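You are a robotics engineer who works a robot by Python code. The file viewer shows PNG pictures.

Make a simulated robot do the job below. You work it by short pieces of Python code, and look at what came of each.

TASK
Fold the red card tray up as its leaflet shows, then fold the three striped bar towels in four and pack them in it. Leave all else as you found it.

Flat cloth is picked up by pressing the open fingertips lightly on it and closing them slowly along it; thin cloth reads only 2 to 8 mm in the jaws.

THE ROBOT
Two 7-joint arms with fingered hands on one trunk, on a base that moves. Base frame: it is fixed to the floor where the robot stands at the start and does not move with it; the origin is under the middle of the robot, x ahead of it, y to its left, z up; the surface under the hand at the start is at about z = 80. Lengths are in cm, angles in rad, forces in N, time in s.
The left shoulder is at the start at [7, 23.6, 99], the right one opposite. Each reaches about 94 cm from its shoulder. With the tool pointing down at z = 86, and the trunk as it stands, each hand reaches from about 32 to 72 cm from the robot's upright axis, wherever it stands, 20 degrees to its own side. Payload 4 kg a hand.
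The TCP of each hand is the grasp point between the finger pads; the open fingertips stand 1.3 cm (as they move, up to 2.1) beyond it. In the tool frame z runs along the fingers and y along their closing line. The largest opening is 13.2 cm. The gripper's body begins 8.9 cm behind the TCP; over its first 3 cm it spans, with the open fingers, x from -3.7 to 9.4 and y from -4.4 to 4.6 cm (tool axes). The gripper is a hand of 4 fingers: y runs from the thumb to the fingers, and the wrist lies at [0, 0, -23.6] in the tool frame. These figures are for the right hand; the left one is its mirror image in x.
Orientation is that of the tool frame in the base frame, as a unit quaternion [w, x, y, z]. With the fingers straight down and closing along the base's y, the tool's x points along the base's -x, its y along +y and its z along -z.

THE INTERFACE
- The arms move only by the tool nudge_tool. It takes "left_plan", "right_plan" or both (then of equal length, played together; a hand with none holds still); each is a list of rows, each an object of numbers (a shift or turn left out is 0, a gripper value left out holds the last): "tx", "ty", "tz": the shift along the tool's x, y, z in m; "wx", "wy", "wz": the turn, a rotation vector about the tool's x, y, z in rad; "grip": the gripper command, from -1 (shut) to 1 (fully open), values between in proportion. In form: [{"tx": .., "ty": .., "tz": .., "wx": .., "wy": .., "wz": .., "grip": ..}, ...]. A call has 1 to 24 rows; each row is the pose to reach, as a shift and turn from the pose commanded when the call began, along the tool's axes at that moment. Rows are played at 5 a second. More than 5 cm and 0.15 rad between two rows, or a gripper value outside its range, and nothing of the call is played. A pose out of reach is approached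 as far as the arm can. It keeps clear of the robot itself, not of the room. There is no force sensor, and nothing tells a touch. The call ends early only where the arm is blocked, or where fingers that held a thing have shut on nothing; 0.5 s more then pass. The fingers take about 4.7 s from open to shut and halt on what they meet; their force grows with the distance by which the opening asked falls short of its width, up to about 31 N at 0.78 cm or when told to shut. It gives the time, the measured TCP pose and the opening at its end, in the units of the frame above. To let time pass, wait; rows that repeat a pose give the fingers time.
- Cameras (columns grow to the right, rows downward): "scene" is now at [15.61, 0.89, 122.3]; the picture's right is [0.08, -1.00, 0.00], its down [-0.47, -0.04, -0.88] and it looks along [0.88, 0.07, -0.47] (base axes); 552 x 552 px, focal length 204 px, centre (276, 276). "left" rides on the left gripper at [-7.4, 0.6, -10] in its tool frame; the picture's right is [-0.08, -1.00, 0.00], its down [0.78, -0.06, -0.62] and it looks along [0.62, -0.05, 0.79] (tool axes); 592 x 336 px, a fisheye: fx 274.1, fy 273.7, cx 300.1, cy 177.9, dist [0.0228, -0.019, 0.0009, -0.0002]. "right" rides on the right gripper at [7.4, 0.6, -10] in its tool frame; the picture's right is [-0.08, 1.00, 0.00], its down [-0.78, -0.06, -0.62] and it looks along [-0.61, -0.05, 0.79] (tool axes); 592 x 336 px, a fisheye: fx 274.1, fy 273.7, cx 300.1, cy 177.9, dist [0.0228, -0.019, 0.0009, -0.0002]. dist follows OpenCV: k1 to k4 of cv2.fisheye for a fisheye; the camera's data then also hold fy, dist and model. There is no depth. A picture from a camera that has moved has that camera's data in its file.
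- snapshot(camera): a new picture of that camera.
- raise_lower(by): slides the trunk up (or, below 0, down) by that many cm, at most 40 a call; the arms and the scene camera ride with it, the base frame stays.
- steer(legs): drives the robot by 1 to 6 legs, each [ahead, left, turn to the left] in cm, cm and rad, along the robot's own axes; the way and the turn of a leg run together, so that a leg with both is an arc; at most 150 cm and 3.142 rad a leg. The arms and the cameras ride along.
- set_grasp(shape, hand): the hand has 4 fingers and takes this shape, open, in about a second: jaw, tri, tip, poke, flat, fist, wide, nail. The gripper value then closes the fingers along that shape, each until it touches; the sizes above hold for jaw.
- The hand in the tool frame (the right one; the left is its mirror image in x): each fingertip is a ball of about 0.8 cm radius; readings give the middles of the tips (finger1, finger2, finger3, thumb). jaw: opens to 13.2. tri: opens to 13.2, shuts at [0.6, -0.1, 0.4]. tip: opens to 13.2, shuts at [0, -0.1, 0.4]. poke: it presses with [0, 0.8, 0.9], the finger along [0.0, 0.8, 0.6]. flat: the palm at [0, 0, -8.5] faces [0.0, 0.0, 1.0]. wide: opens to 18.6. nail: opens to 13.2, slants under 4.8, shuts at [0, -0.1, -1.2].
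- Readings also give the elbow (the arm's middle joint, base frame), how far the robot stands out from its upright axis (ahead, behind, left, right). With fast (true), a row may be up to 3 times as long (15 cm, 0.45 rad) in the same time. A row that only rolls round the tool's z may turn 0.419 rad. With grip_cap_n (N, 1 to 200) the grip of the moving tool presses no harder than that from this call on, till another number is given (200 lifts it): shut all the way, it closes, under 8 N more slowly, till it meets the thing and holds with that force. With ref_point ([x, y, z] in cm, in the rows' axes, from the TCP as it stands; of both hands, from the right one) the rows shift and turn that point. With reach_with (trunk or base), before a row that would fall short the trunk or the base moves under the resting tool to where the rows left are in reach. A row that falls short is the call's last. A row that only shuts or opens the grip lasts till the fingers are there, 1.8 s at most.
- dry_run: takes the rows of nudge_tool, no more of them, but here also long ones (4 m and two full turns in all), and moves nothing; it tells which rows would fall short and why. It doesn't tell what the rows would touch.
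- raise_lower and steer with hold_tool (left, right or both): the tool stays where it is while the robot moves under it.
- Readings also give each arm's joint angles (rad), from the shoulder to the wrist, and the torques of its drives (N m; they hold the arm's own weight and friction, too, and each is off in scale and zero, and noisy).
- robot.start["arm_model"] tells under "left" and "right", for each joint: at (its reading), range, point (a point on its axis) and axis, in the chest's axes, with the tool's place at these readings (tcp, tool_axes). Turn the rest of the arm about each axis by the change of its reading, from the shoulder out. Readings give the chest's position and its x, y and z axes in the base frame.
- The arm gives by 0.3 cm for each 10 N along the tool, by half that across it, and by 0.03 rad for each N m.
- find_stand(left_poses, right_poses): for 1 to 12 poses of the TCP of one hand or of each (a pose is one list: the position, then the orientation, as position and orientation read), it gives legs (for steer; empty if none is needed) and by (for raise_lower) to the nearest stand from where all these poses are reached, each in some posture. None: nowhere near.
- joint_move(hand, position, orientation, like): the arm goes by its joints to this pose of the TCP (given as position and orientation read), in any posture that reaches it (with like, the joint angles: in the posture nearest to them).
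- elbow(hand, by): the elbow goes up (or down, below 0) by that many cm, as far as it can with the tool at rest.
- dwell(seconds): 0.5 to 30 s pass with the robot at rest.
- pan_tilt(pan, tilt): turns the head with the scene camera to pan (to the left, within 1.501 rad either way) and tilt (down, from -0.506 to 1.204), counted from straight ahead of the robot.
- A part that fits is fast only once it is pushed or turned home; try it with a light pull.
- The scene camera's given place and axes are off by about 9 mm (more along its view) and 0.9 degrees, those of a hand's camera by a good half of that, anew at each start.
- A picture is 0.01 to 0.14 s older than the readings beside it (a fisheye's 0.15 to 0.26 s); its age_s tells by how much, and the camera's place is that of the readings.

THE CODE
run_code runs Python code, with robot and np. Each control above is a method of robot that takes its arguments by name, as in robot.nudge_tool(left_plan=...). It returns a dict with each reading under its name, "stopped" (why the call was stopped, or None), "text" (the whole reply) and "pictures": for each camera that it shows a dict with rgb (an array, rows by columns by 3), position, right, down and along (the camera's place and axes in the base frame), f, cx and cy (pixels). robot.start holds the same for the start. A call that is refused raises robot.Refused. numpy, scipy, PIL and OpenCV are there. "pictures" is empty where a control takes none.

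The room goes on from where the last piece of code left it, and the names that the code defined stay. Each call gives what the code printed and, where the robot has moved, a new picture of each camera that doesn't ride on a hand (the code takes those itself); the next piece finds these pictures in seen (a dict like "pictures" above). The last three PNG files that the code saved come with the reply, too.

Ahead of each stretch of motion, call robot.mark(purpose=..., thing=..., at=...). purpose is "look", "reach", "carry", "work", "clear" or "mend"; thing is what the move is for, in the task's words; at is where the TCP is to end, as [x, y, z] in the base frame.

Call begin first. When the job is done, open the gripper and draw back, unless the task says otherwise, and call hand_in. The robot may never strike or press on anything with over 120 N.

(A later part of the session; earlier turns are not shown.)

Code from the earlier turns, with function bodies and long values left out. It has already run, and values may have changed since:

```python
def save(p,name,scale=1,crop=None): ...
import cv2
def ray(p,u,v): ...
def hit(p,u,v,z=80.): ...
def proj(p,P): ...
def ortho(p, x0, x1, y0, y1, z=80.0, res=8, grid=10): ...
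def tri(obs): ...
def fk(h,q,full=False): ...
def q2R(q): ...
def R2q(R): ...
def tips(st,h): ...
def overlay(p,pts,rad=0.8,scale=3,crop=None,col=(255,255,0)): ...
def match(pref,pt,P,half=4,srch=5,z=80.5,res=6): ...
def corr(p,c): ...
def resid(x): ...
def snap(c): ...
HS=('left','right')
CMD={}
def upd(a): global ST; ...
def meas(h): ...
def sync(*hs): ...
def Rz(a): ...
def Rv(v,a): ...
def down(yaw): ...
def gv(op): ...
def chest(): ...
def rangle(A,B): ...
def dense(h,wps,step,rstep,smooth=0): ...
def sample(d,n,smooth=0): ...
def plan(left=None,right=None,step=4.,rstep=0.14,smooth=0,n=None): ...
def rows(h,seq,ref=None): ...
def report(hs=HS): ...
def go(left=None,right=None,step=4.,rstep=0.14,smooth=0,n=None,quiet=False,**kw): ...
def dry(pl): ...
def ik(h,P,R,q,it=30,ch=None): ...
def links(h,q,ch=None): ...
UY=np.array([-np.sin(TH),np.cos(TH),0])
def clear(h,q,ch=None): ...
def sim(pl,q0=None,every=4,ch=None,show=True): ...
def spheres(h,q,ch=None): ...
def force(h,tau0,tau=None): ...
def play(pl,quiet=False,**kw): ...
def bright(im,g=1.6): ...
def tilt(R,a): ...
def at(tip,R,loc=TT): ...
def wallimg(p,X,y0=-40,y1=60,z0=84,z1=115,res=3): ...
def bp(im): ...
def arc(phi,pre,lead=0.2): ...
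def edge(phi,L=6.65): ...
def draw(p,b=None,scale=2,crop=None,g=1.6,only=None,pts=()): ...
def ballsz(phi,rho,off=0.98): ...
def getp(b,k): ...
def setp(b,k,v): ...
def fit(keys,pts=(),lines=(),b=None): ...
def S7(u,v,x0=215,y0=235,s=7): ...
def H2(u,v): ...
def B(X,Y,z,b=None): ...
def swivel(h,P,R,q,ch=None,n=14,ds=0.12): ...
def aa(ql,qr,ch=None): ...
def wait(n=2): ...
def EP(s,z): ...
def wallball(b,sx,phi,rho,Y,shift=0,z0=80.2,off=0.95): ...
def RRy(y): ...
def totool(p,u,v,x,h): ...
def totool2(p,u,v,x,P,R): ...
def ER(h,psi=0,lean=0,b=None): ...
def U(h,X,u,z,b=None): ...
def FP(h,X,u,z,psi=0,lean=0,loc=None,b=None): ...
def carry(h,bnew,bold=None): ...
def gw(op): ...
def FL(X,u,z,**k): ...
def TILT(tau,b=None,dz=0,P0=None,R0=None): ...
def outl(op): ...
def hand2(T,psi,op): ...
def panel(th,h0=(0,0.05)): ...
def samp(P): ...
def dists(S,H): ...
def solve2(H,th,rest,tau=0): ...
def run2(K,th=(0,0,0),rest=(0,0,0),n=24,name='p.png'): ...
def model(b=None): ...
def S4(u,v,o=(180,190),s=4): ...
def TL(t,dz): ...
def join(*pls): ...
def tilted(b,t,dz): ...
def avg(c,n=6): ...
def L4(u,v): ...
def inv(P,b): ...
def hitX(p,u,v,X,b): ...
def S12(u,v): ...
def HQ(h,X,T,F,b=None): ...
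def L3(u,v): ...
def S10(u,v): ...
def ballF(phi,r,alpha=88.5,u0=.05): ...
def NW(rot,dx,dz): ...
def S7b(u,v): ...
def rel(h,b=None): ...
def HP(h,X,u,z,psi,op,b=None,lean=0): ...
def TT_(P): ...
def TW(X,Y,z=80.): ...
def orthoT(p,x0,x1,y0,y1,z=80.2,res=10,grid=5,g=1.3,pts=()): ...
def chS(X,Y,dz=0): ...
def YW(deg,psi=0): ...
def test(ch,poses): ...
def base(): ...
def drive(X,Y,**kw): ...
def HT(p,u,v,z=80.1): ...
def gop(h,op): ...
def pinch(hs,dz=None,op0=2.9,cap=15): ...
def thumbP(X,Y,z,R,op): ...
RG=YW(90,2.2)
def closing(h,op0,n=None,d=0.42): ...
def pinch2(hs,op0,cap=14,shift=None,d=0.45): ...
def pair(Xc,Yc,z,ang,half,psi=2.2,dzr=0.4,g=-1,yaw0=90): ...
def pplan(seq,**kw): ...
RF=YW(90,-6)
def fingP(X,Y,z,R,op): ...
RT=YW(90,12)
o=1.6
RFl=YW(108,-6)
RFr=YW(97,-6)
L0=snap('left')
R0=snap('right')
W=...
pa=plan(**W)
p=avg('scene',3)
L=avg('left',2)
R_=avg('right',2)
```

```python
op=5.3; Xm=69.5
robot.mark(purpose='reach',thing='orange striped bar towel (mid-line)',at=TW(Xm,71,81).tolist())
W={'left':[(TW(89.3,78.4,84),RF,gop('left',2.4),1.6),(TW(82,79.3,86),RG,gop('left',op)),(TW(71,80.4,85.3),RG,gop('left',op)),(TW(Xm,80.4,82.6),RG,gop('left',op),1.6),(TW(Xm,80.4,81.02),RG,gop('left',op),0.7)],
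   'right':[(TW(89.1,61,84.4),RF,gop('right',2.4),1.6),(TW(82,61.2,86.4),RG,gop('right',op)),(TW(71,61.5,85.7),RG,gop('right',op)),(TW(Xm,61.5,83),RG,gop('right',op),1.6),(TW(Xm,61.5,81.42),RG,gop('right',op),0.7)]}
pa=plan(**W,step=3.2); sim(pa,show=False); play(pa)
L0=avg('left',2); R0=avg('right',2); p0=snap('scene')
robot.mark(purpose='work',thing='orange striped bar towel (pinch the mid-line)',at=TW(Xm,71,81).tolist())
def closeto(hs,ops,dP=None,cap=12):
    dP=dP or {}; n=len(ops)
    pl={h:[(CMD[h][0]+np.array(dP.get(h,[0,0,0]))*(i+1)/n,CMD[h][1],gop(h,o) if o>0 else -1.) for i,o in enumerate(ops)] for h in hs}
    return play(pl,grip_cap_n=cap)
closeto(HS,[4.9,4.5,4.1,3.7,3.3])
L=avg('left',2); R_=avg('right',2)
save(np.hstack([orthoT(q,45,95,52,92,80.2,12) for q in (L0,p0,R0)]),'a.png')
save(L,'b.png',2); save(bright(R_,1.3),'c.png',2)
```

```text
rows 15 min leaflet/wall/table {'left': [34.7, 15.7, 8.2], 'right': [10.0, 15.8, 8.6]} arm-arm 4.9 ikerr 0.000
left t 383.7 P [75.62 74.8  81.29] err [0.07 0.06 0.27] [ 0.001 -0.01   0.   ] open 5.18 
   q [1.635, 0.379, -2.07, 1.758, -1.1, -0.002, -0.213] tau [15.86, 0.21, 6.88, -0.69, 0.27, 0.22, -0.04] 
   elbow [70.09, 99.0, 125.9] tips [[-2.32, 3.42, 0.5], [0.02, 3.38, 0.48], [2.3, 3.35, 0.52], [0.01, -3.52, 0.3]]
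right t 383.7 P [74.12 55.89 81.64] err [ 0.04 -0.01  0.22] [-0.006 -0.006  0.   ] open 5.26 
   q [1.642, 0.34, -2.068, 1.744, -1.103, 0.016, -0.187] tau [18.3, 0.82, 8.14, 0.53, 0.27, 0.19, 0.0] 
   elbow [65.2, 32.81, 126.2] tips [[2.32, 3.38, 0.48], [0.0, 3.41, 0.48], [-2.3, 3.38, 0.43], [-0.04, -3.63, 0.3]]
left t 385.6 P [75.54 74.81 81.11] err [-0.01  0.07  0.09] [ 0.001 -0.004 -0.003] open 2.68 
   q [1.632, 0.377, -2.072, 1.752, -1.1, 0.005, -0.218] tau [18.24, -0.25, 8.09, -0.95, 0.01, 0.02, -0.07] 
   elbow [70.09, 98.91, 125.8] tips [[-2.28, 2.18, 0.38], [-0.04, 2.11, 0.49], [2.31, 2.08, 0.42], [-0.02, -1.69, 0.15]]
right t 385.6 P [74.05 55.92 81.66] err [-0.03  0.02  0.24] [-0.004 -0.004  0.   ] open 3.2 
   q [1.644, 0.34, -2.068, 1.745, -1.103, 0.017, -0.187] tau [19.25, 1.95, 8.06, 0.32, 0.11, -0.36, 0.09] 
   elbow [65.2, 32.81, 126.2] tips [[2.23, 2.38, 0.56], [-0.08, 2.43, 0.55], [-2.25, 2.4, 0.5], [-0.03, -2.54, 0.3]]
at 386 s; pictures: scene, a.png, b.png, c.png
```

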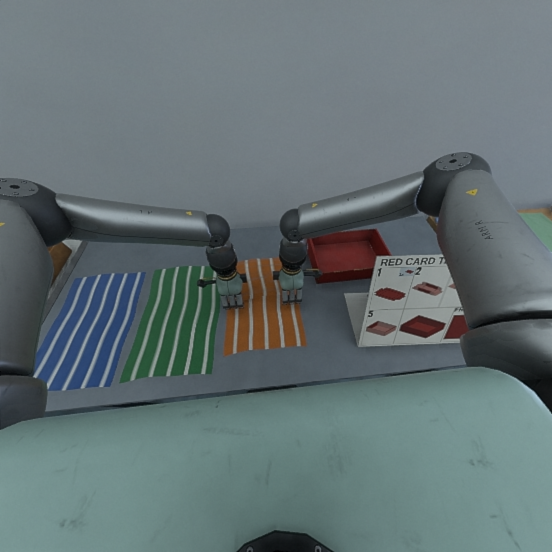

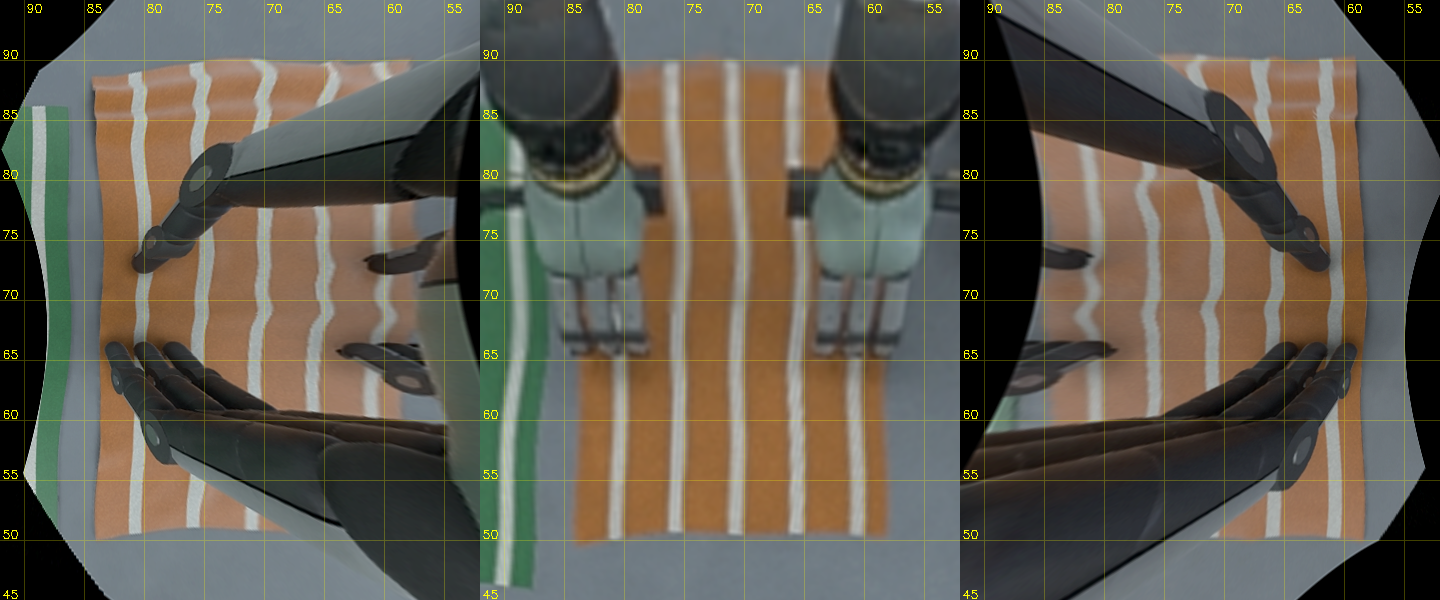

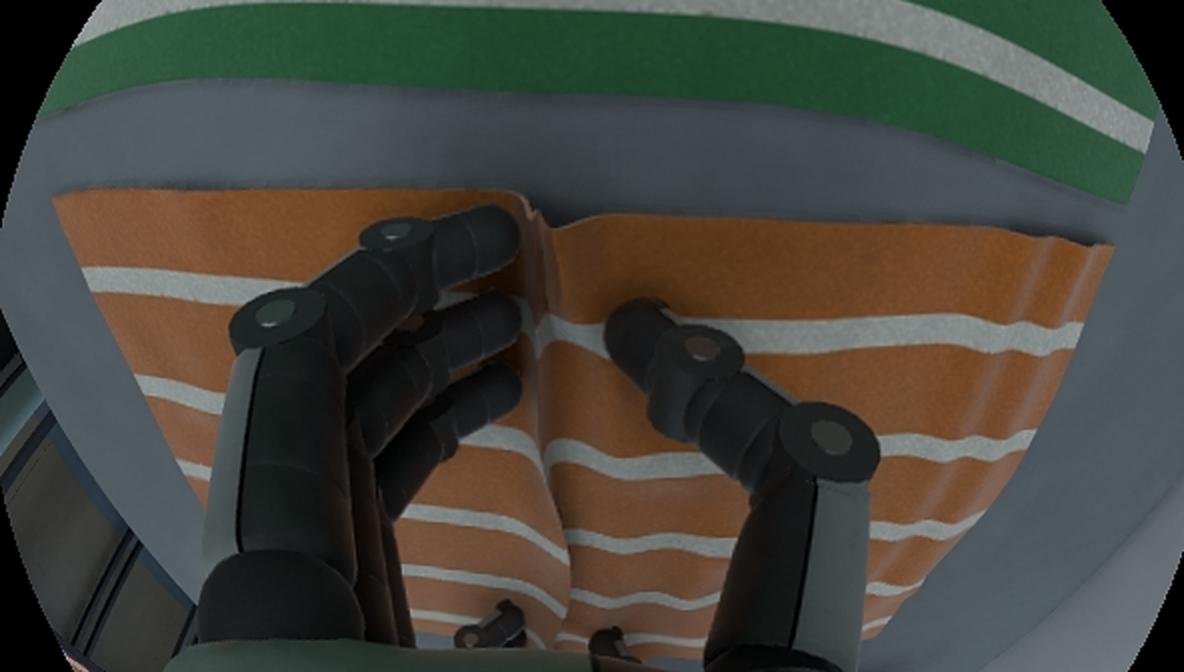

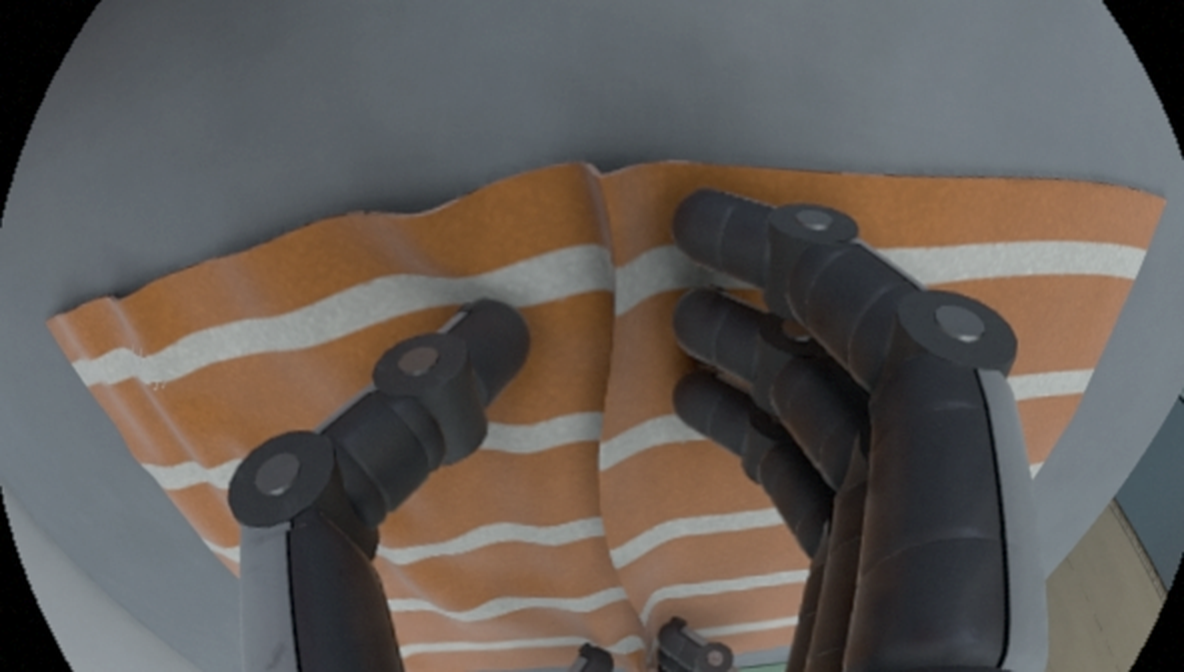

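```python
closeto(HS,[2.9,2.5,2.1,1.8],dP={'left':-0.2*UY,'right':0.2*UY})
L=avg('left',2); R_=avg('right',2)
def zoom2(L,R_,name='a.png'):
    save(np.hstack([cv2.resize(bright(L,1.5)[70:336,200:400],None,fx=3.9,fy=3.9,interpolation=cv2.INTER_CUBIC),cv2.resize(bright(R_,1.8)[70:336,200:400],None,fx=3.9,fy=3.9,interpolation=cv2.INTER_CUBIC)]),name)
zoom2(L,R_)
```

```text
left t 387.9 P [75.57 74.66 81.16] err [0.03 0.12 0.14] [ 0.001 -0.004  0.   ] open 1.52 
   q [1.632, 0.374, -2.07, 1.751, -1.1, 0.005, -0.215] tau [17.01, -0.31, 7.81, -1.25, 0.1, -0.05, -0.03] 
   elbow [70.09, 98.8, 125.79] tips [[-2.31, 1.52, 0.49], [0.05, 1.5, 0.51], [2.37, 1.58, 0.46], [-0.02, -1.27, 0.23]]
right t 387.9 P [74.14 56.03 81.49] err [ 0.04 -0.07  0.07] [-0.004 -0.001  0.   ] open 1.39 
   q [1.641, 0.333, -2.068, 1.735, -1.103, 0.023, -0.188] tau [19.91, 1.27, 9.06, 0.35, 0.03, -0.1, 0.08] 
   elbow [65.29, 33.0, 126.1] tips [[2.33, 1.39, 0.42], [0.03, 1.34, 0.39], [-2.29, 1.28, 0.42], [0.04, -1.05, 0.04]]
at 388 s; pictures: scene, a.png
```

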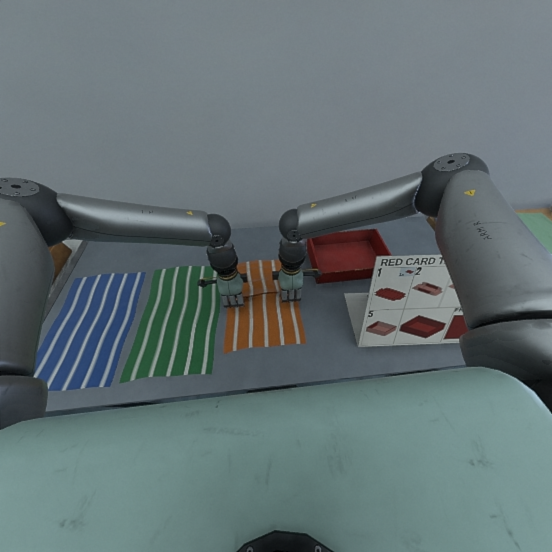

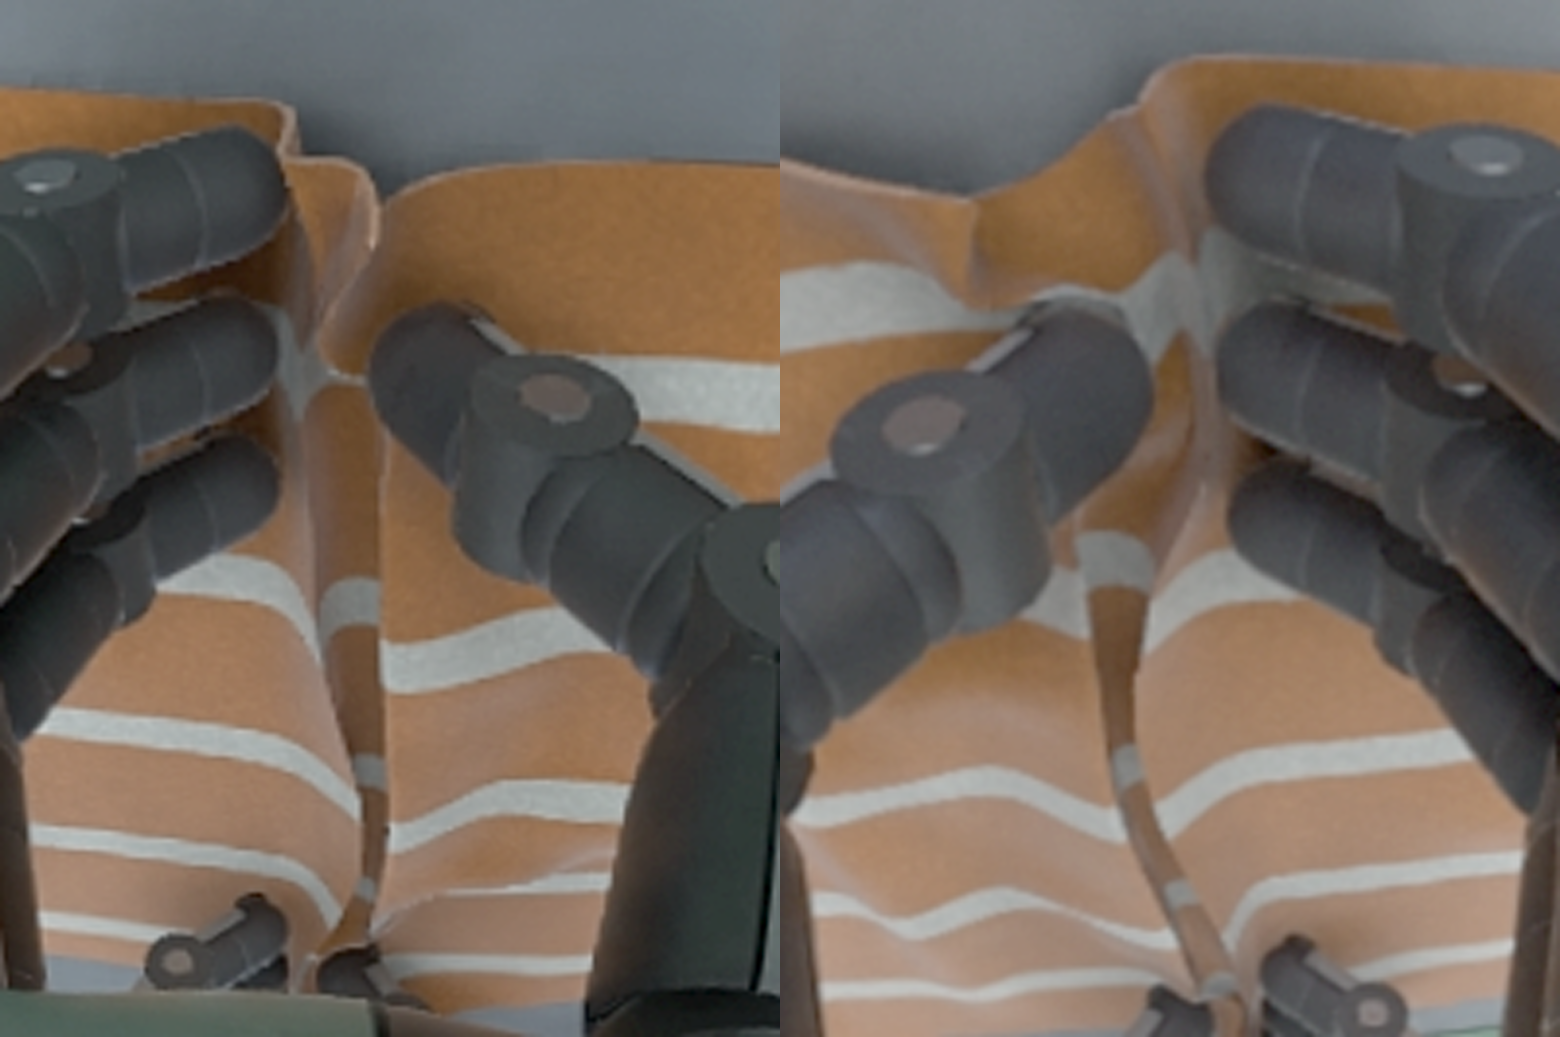

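```python
zl,zr=81.0,81.38
W={'left':[(TW(Xm,80.2,81.75),RG,gop('left',1.9),0.4),(TW(Xm+.2,80.2,81.9),RG,gop('left',5.3),0.04)],
   'right':[(TW(Xm,61.7,82.1),RG,gop('right',1.9),0.4),(TW(Xm+.2,61.7,82.25),RG,gop('right',5.3),0.04)]}
pa=plan(**W); print(len(pa['left'])); play(pa,quiet=True)
L=avg('left',2); R_=avg('right',2); p=avg('scene',2)
save(np.hstack([orthoT(q,45,95,52,92,80.2,12) for q in (L,p,R_)]),'b.png'); zoom2(L,R_); report(HS)
```

```text
9
left t 391.8 P [75.86 74.61 81.81] err [ 0.12  0.08 -0.09] [ 0.001 -0.002  0.   ] open 5.17 
   q [1.644, 0.377, -2.061, 1.754, -1.112, 0.017, -0.215] tau [19.96, -0.06, 9.45, -1.43, -0.04, 0.06, -0.04] 
   elbow [70.1, 98.9, 126.22] tips [[-2.3, 3.51, 0.45], [-0.03, 3.42, 0.5], [2.28, 3.41, 0.46], [0.0, -3.46, 0.4]]
right t 391.8 P [74.39 56.06 82.17] err [ 0.09 -0.02 -0.08] [-0.004 -0.001  0.   ] open 5.16 
   q [1.653, 0.337, -2.059, 1.74, -1.114, 0.033, -0.187] tau [21.2, 0.85, 9.63, 0.71, -0.02, 0.0, 0.07] 
   elbow [65.29, 32.91, 126.49] tips [[2.38, 3.38, 0.58], [-0.03, 3.41, 0.69], [-2.32, 3.41, 0.59], [0.0, -3.62, 0.26]]
at 392 s; pictures: scene, b.png, a.png
```

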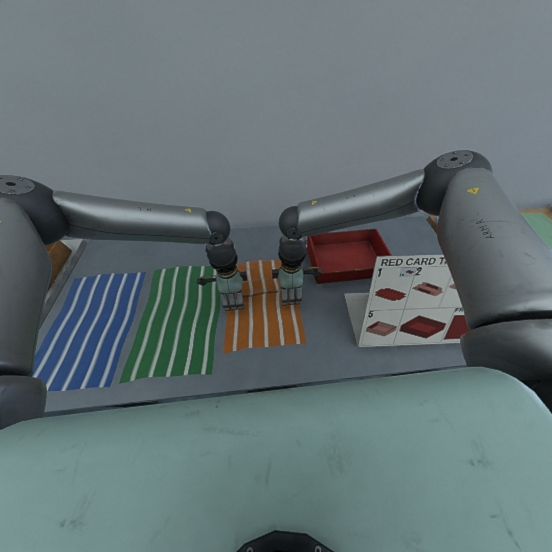

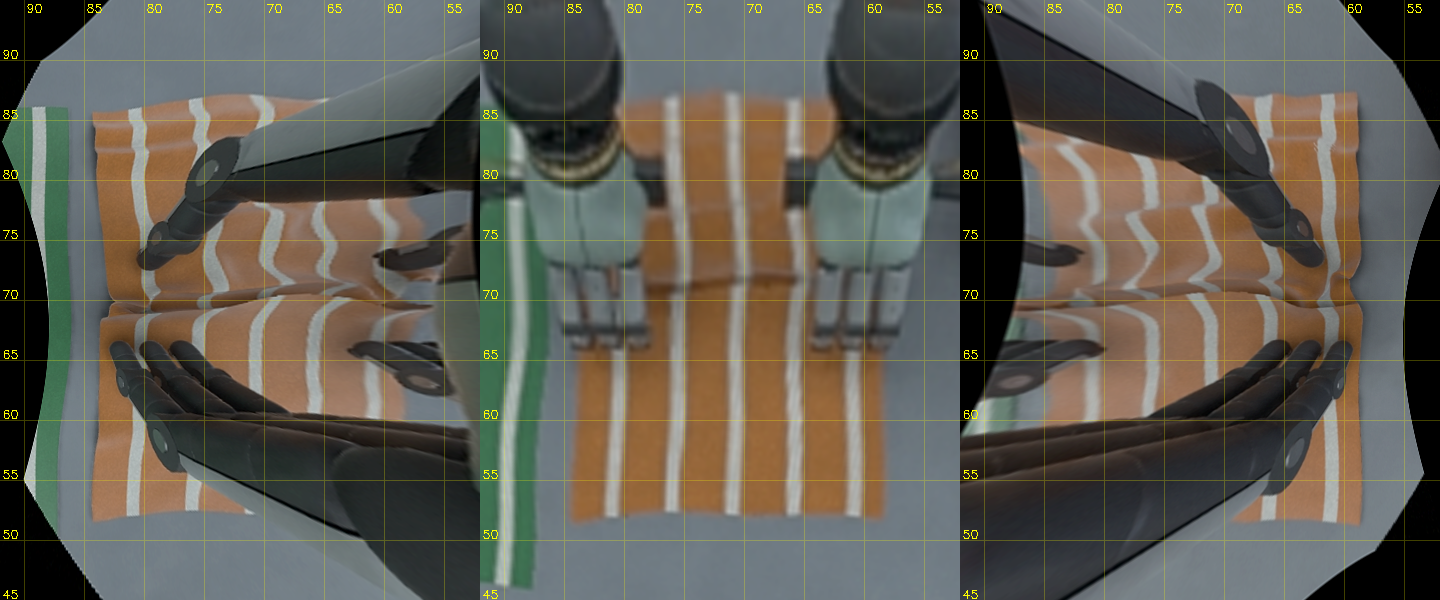

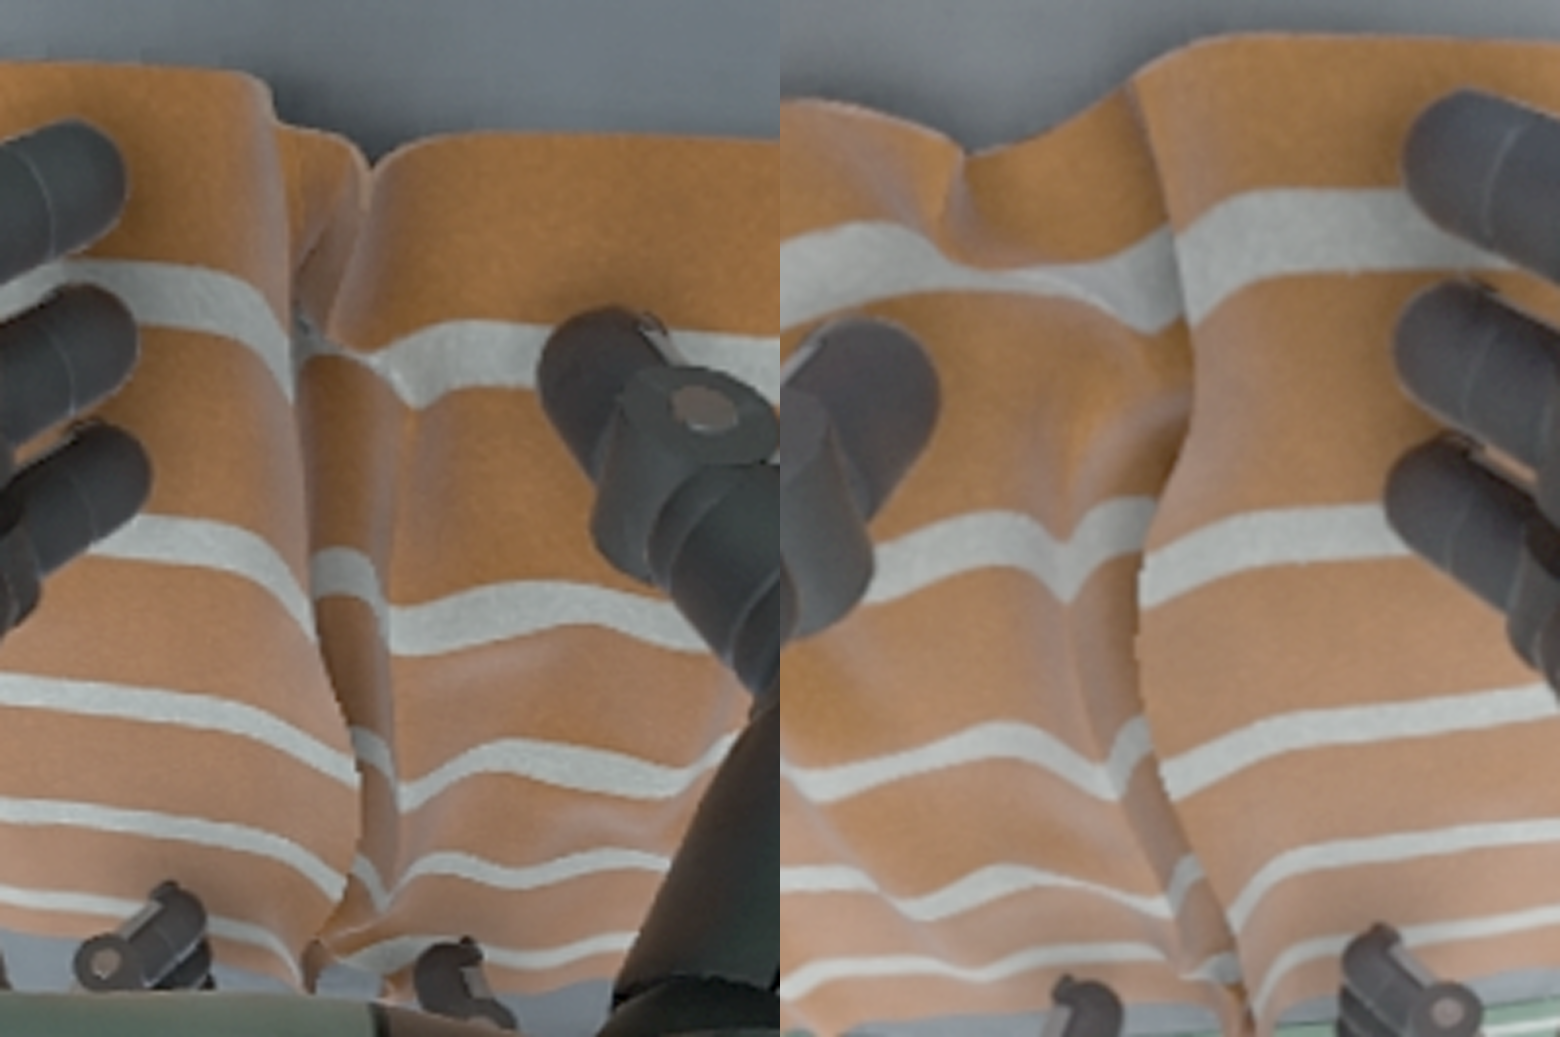

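```python
go(left=[(TW(69.3,80.2,81.0),RG,gop('left',5.3))],right=[(TW(69.7,61.7,81.36),RG,gop('right',5.3))],step=0.5)
closeto(HS,[4.85,4.4,3.95,3.5,3.05,2.6,2.2,1.8],dP={'left':-0.2*UY,'right':0.2*UY})
L=avg('left',2); R_=avg('right',2); zoom2(L,R_)
```

```text
left t 392.7 P [75.52 74.54 81.24] err [ 0.18 -0.02  0.24] [ 0.001 -0.013  0.   ] open 5.26 
   q [1.63, 0.375, -2.065, 1.758, -1.103, -0.007, -0.209] tau [15.95, -0.14, 6.58, -0.51, 0.19, 0.27, -0.02] 
   elbow [70.1, 98.8, 125.81] tips [[-2.3, 3.45, 0.45], [-0.03, 3.42, 0.5], [2.28, 3.41, 0.46], [-0.06, -3.57, 0.45]]
right t 392.7 P [74.39 56.04 81.62] err [ 0.09 -0.04  0.26] [-0.006 -0.008  0.   ] open 5.18 
   q [1.641, 0.333, -2.065, 1.731, -1.105, 0.017, -0.19] tau [18.28, 0.41, 8.45, 1.29, 0.23, 0.24, 0.07] 
   elbow [65.31, 33.0, 126.11] tips [[2.38, 3.38, 0.58], [-0.03, 3.41, 0.69], [-2.32, 3.41, 0.59], [0.0, -3.62, 0.26]]
left t 396.2 P [75.35 74.41 81.06] err [0.03 0.05 0.06] [ 0.001 -0.002  0.   ] open 1.33 
   q [1.627, 0.37, -2.065, 1.754, -1.105, 0.0, -0.208] tau [18.51, -0.09, 8.56, -0.68, 0.14, 0.11, -0.06] 
   elbow [70.09, 98.69, 125.61] tips [[-2.31, 1.09, 0.39], [-0.05, 1.17, 0.45], [2.29, 1.25, 0.44], [-0.03, -1.01, 0.15]]
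right t 396.2 P [74.32 56.18 81.44] err [ 0.01 -0.1   0.08] [-0.006  0.     0.   ] open 1.6 
   q [1.637, 0.33, -2.065, 1.726, -1.107, 0.024, -0.192] tau [20.13, 1.12, 8.91, 0.27, 0.08, -0.21, 0.03] 
   elbow [65.41, 33.09, 126.0] tips [[2.32, 1.38, 0.31], [0.07, 1.26, 0.42], [-2.38, 1.29, 0.45], [0.07, -0.85, -0.01]]
at 397 s; pictures: scene, a.png
```

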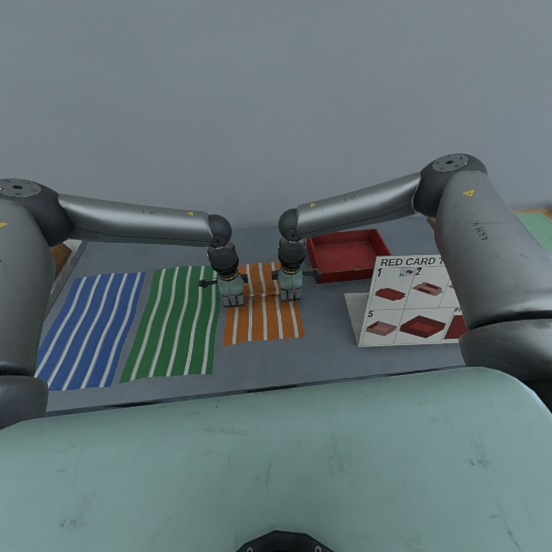

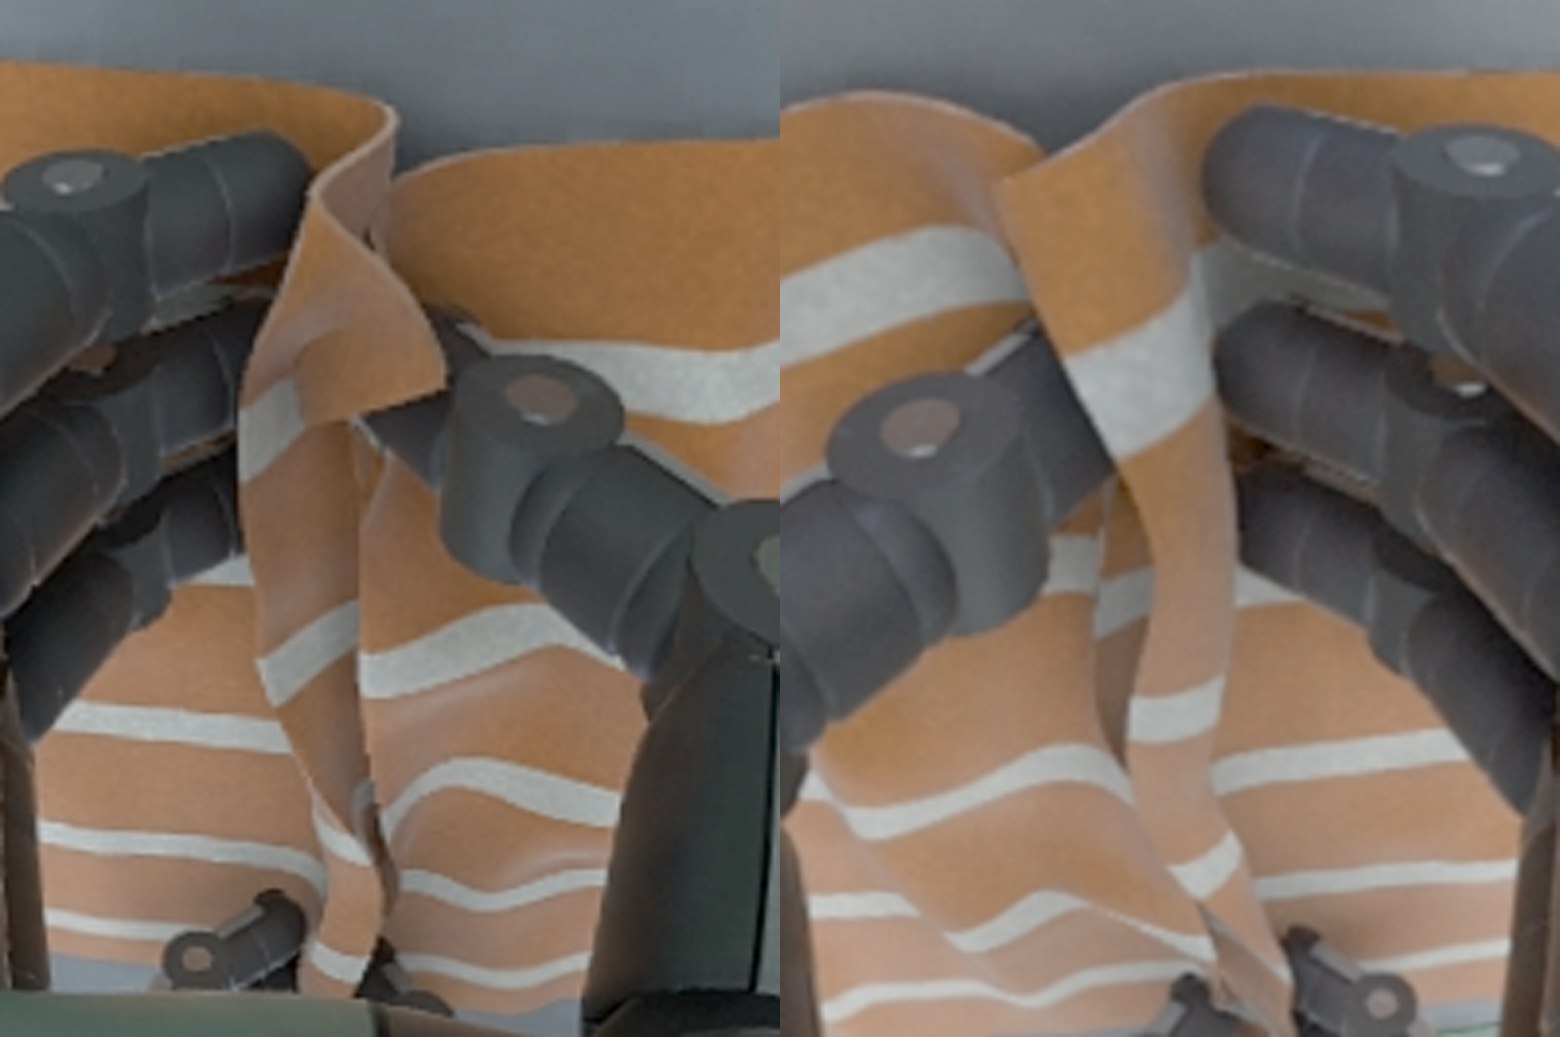

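```python
closeto(HS,[1.3,0.8,0.3,0,0,0],dP={'left':-0.35*UY+[0,0,0.15],'right':0.35*UY+[0,0,0.15]},cap=15)
go(left=[(TW(69.4,79.6,87.0),RG,-1)],right=[(TW(69.6,62.3,87.4),RG,-1)],step=1.3)
L=avg('left',2); R_=avg('right',2); zoom2(L,R_); p=avg('scene',2)
save(np.hstack([orthoT(q,45,95,52,92,80.2,12) for q in (L,p,R_)]),'b.png')
```

```text
left t 398.5 P [75.31 74.09 81.16] err [0.01 0.08 0.01] [ 0.001 -0.002  0.   ] open 0.53 
   q [1.628, 0.363, -2.059, 1.754, -1.108, 0.002, -0.202] tau [19.07, -0.1, 8.94, -0.75, 0.07, -0.03, -0.05] 
   elbow [70.2, 98.4, 125.6] tips [[-2.24, 0.41, 0.18], [0.0, 1.26, 0.45], [2.33, 0.44, 0.29], [-0.03, -0.55, 0.01]]
right t 398.5 P [74.4  56.56 81.55] err [ 0.06 -0.07  0.04] [-0.004 -0.001  0.   ] open 0.7 
   q [1.637, 0.321, -2.059, 1.723, -1.11, 0.026, -0.187] tau [21.14, 1.2, 9.43, 0.63, 0.1, -0.06, 0.05] 
   elbow [65.49, 33.39, 126.0] tips [[2.34, 0.59, 0.31], [-0.03, 1.17, 0.42], [-2.26, 0.48, 0.25], [0.05, -0.64, -0.03]]
left t 400.0 P [75.38 73.98 86.99] err [-0.01  0.03 -0.01] [-0.    -0.003  0.   ] open 0.29 
   q [1.73, 0.391, -2.007, 1.829, -1.178, 0.08, -0.157] tau [18.58, -0.1, 8.96, -1.53, -0.04, 0.15, -0.07] 
   elbow [69.8, 99.33, 129.42] tips [[-2.34, 0.27, 0.22], [-0.01, 1.18, 0.59], [2.33, 0.44, 0.29], [-0.01, -0.45, 0.05]]
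right t 400.0 P [74.22 56.67 87.39] err [-0.02 -0.02 -0.01] [-0.004 -0.001  0.   ] open 0.31 
   q [1.742, 0.349, -2.009, 1.806, -1.176, 0.103, -0.136] tau [21.2, 0.89, 10.09, -0.21, -0.12, 0.09, 0.0] 
   elbow [64.9, 32.61, 129.79] tips [[2.27, 0.44, 0.29], [-0.03, 1.22, 0.65], [-2.32, 0.4, 0.33], [0.05, -0.48, 0.13]]
at 400 s; pictures: scene, a.png, b.png
```

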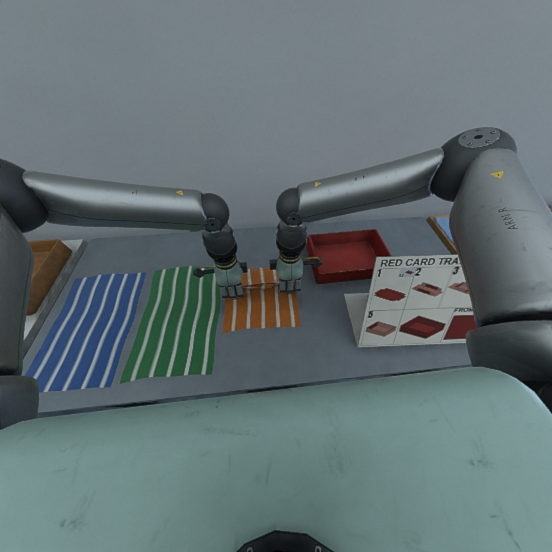

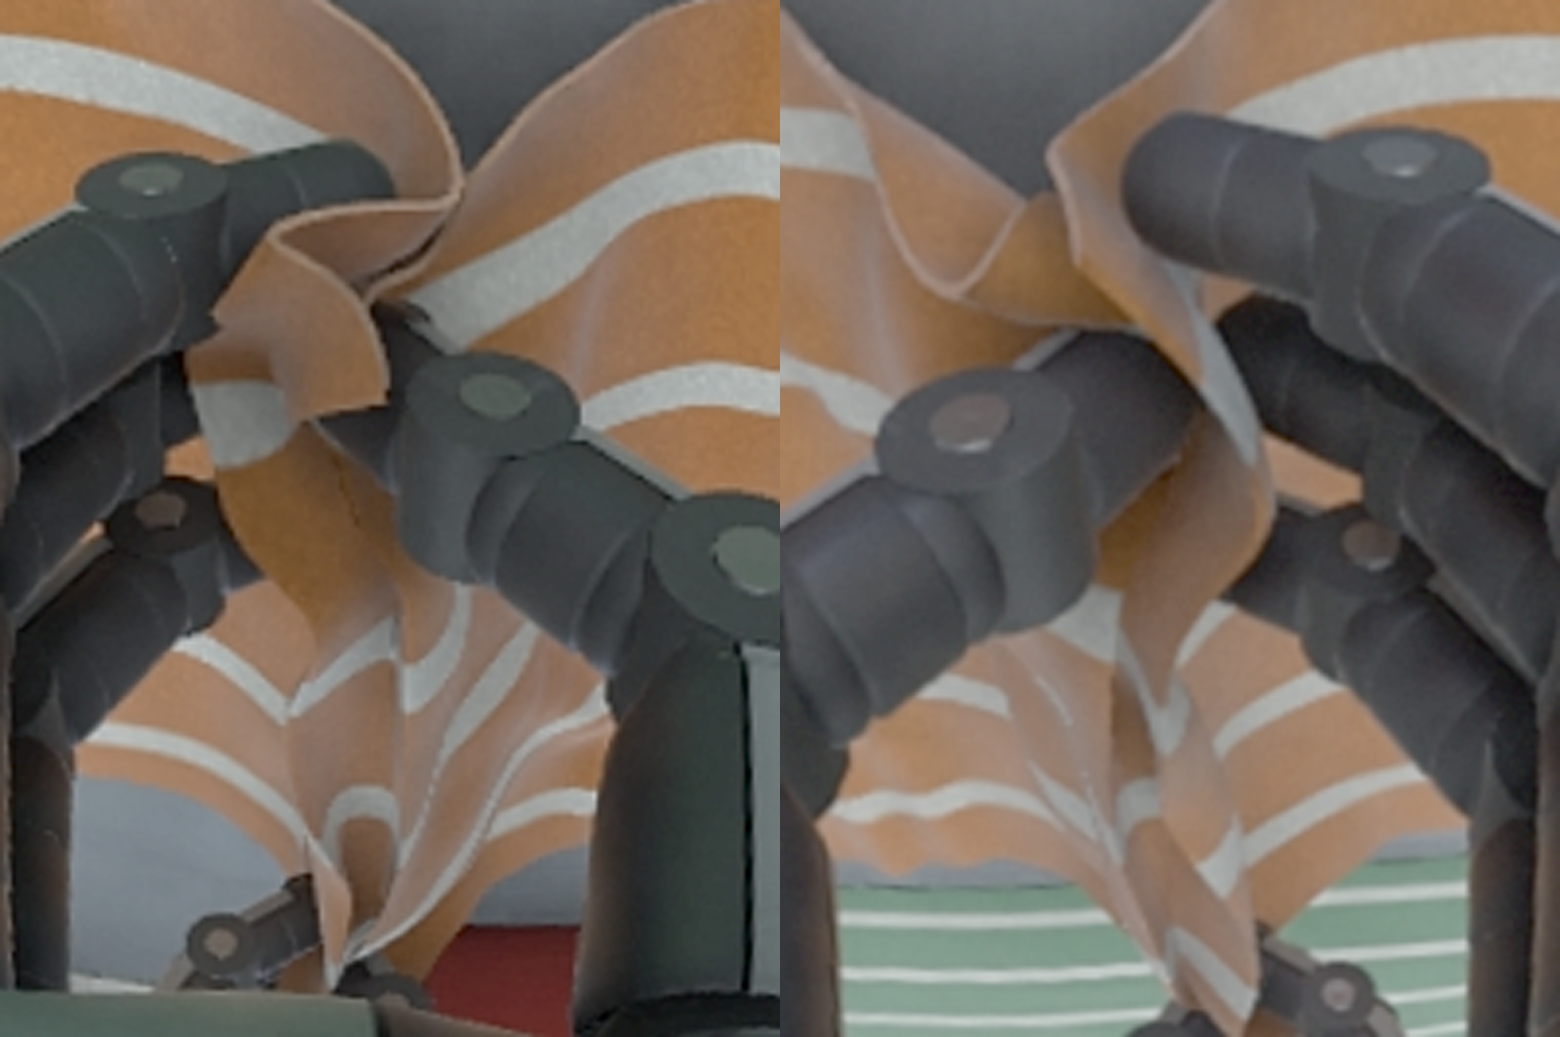

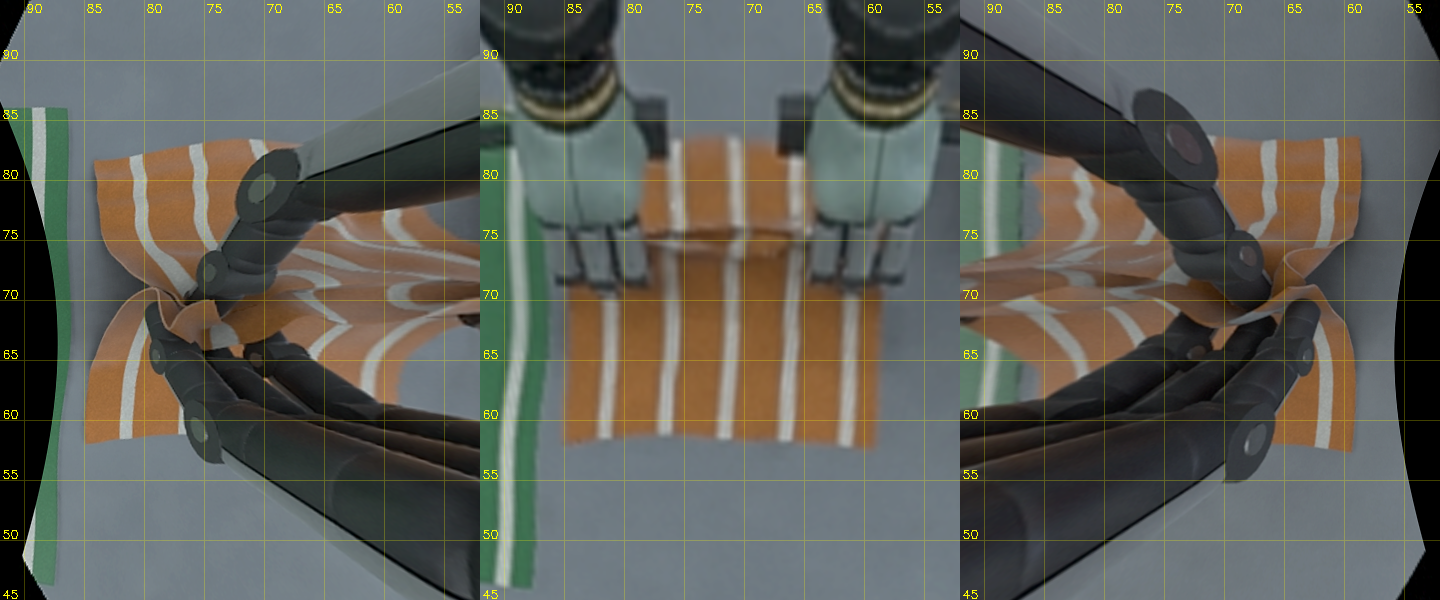

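```python
robot.mark(purpose='work',thing='orange striped bar towel (lift so both halves hang)',at=TW(69.5,71,100).tolist())
pl=pplan([(69.5,70.95,99.5,0,8.7)],step=1.8)
play(pl)
p=avg('scene',3); L=avg('left',2); R_=avg('right',2)
save(bright(p,1.3),'a.png',8,(205,215,325,335)); save(L,'b.png',2); save(R_,'c.png',2)
```

```text
left t 402.8 P [75.53 74.05 99.47] err [ 0.03  0.06 -0.03] [-0.    -0.003 -0.003] open 0.29 
   q [2.04, 0.405, -2.002, 1.918, -1.208, 0.356, -0.094] tau [17.53, -0.05, 8.64, -2.95, -0.03, 0.13, -0.07] 
   elbow [66.91, 100.0, 139.31] tips [[-2.34, 0.27, 0.22], [-0.01, 1.18, 0.59], [2.33, 0.44, 0.29], [-0.01, -0.45, 0.05]]
right t 402.8 P [74.07 56.67 99.86] err [-0.07  0.02 -0.04] [-0.007 -0.001  0.   ] open 0.3 
   q [2.047, 0.363, -1.995, 1.901, -1.206, 0.374, -0.068] tau [20.04, 1.34, 9.7, -2.24, -0.16, 0.1, 0.01] 
   elbow [61.91, 32.3, 139.71] tips [[2.27, 0.44, 0.29], [-0.03, 1.22, 0.65], [-2.23, 0.27, 0.18], [0.05, -0.48, 0.13]]
at 404 s; pictures: scene, a.png, b.png, c.png
```

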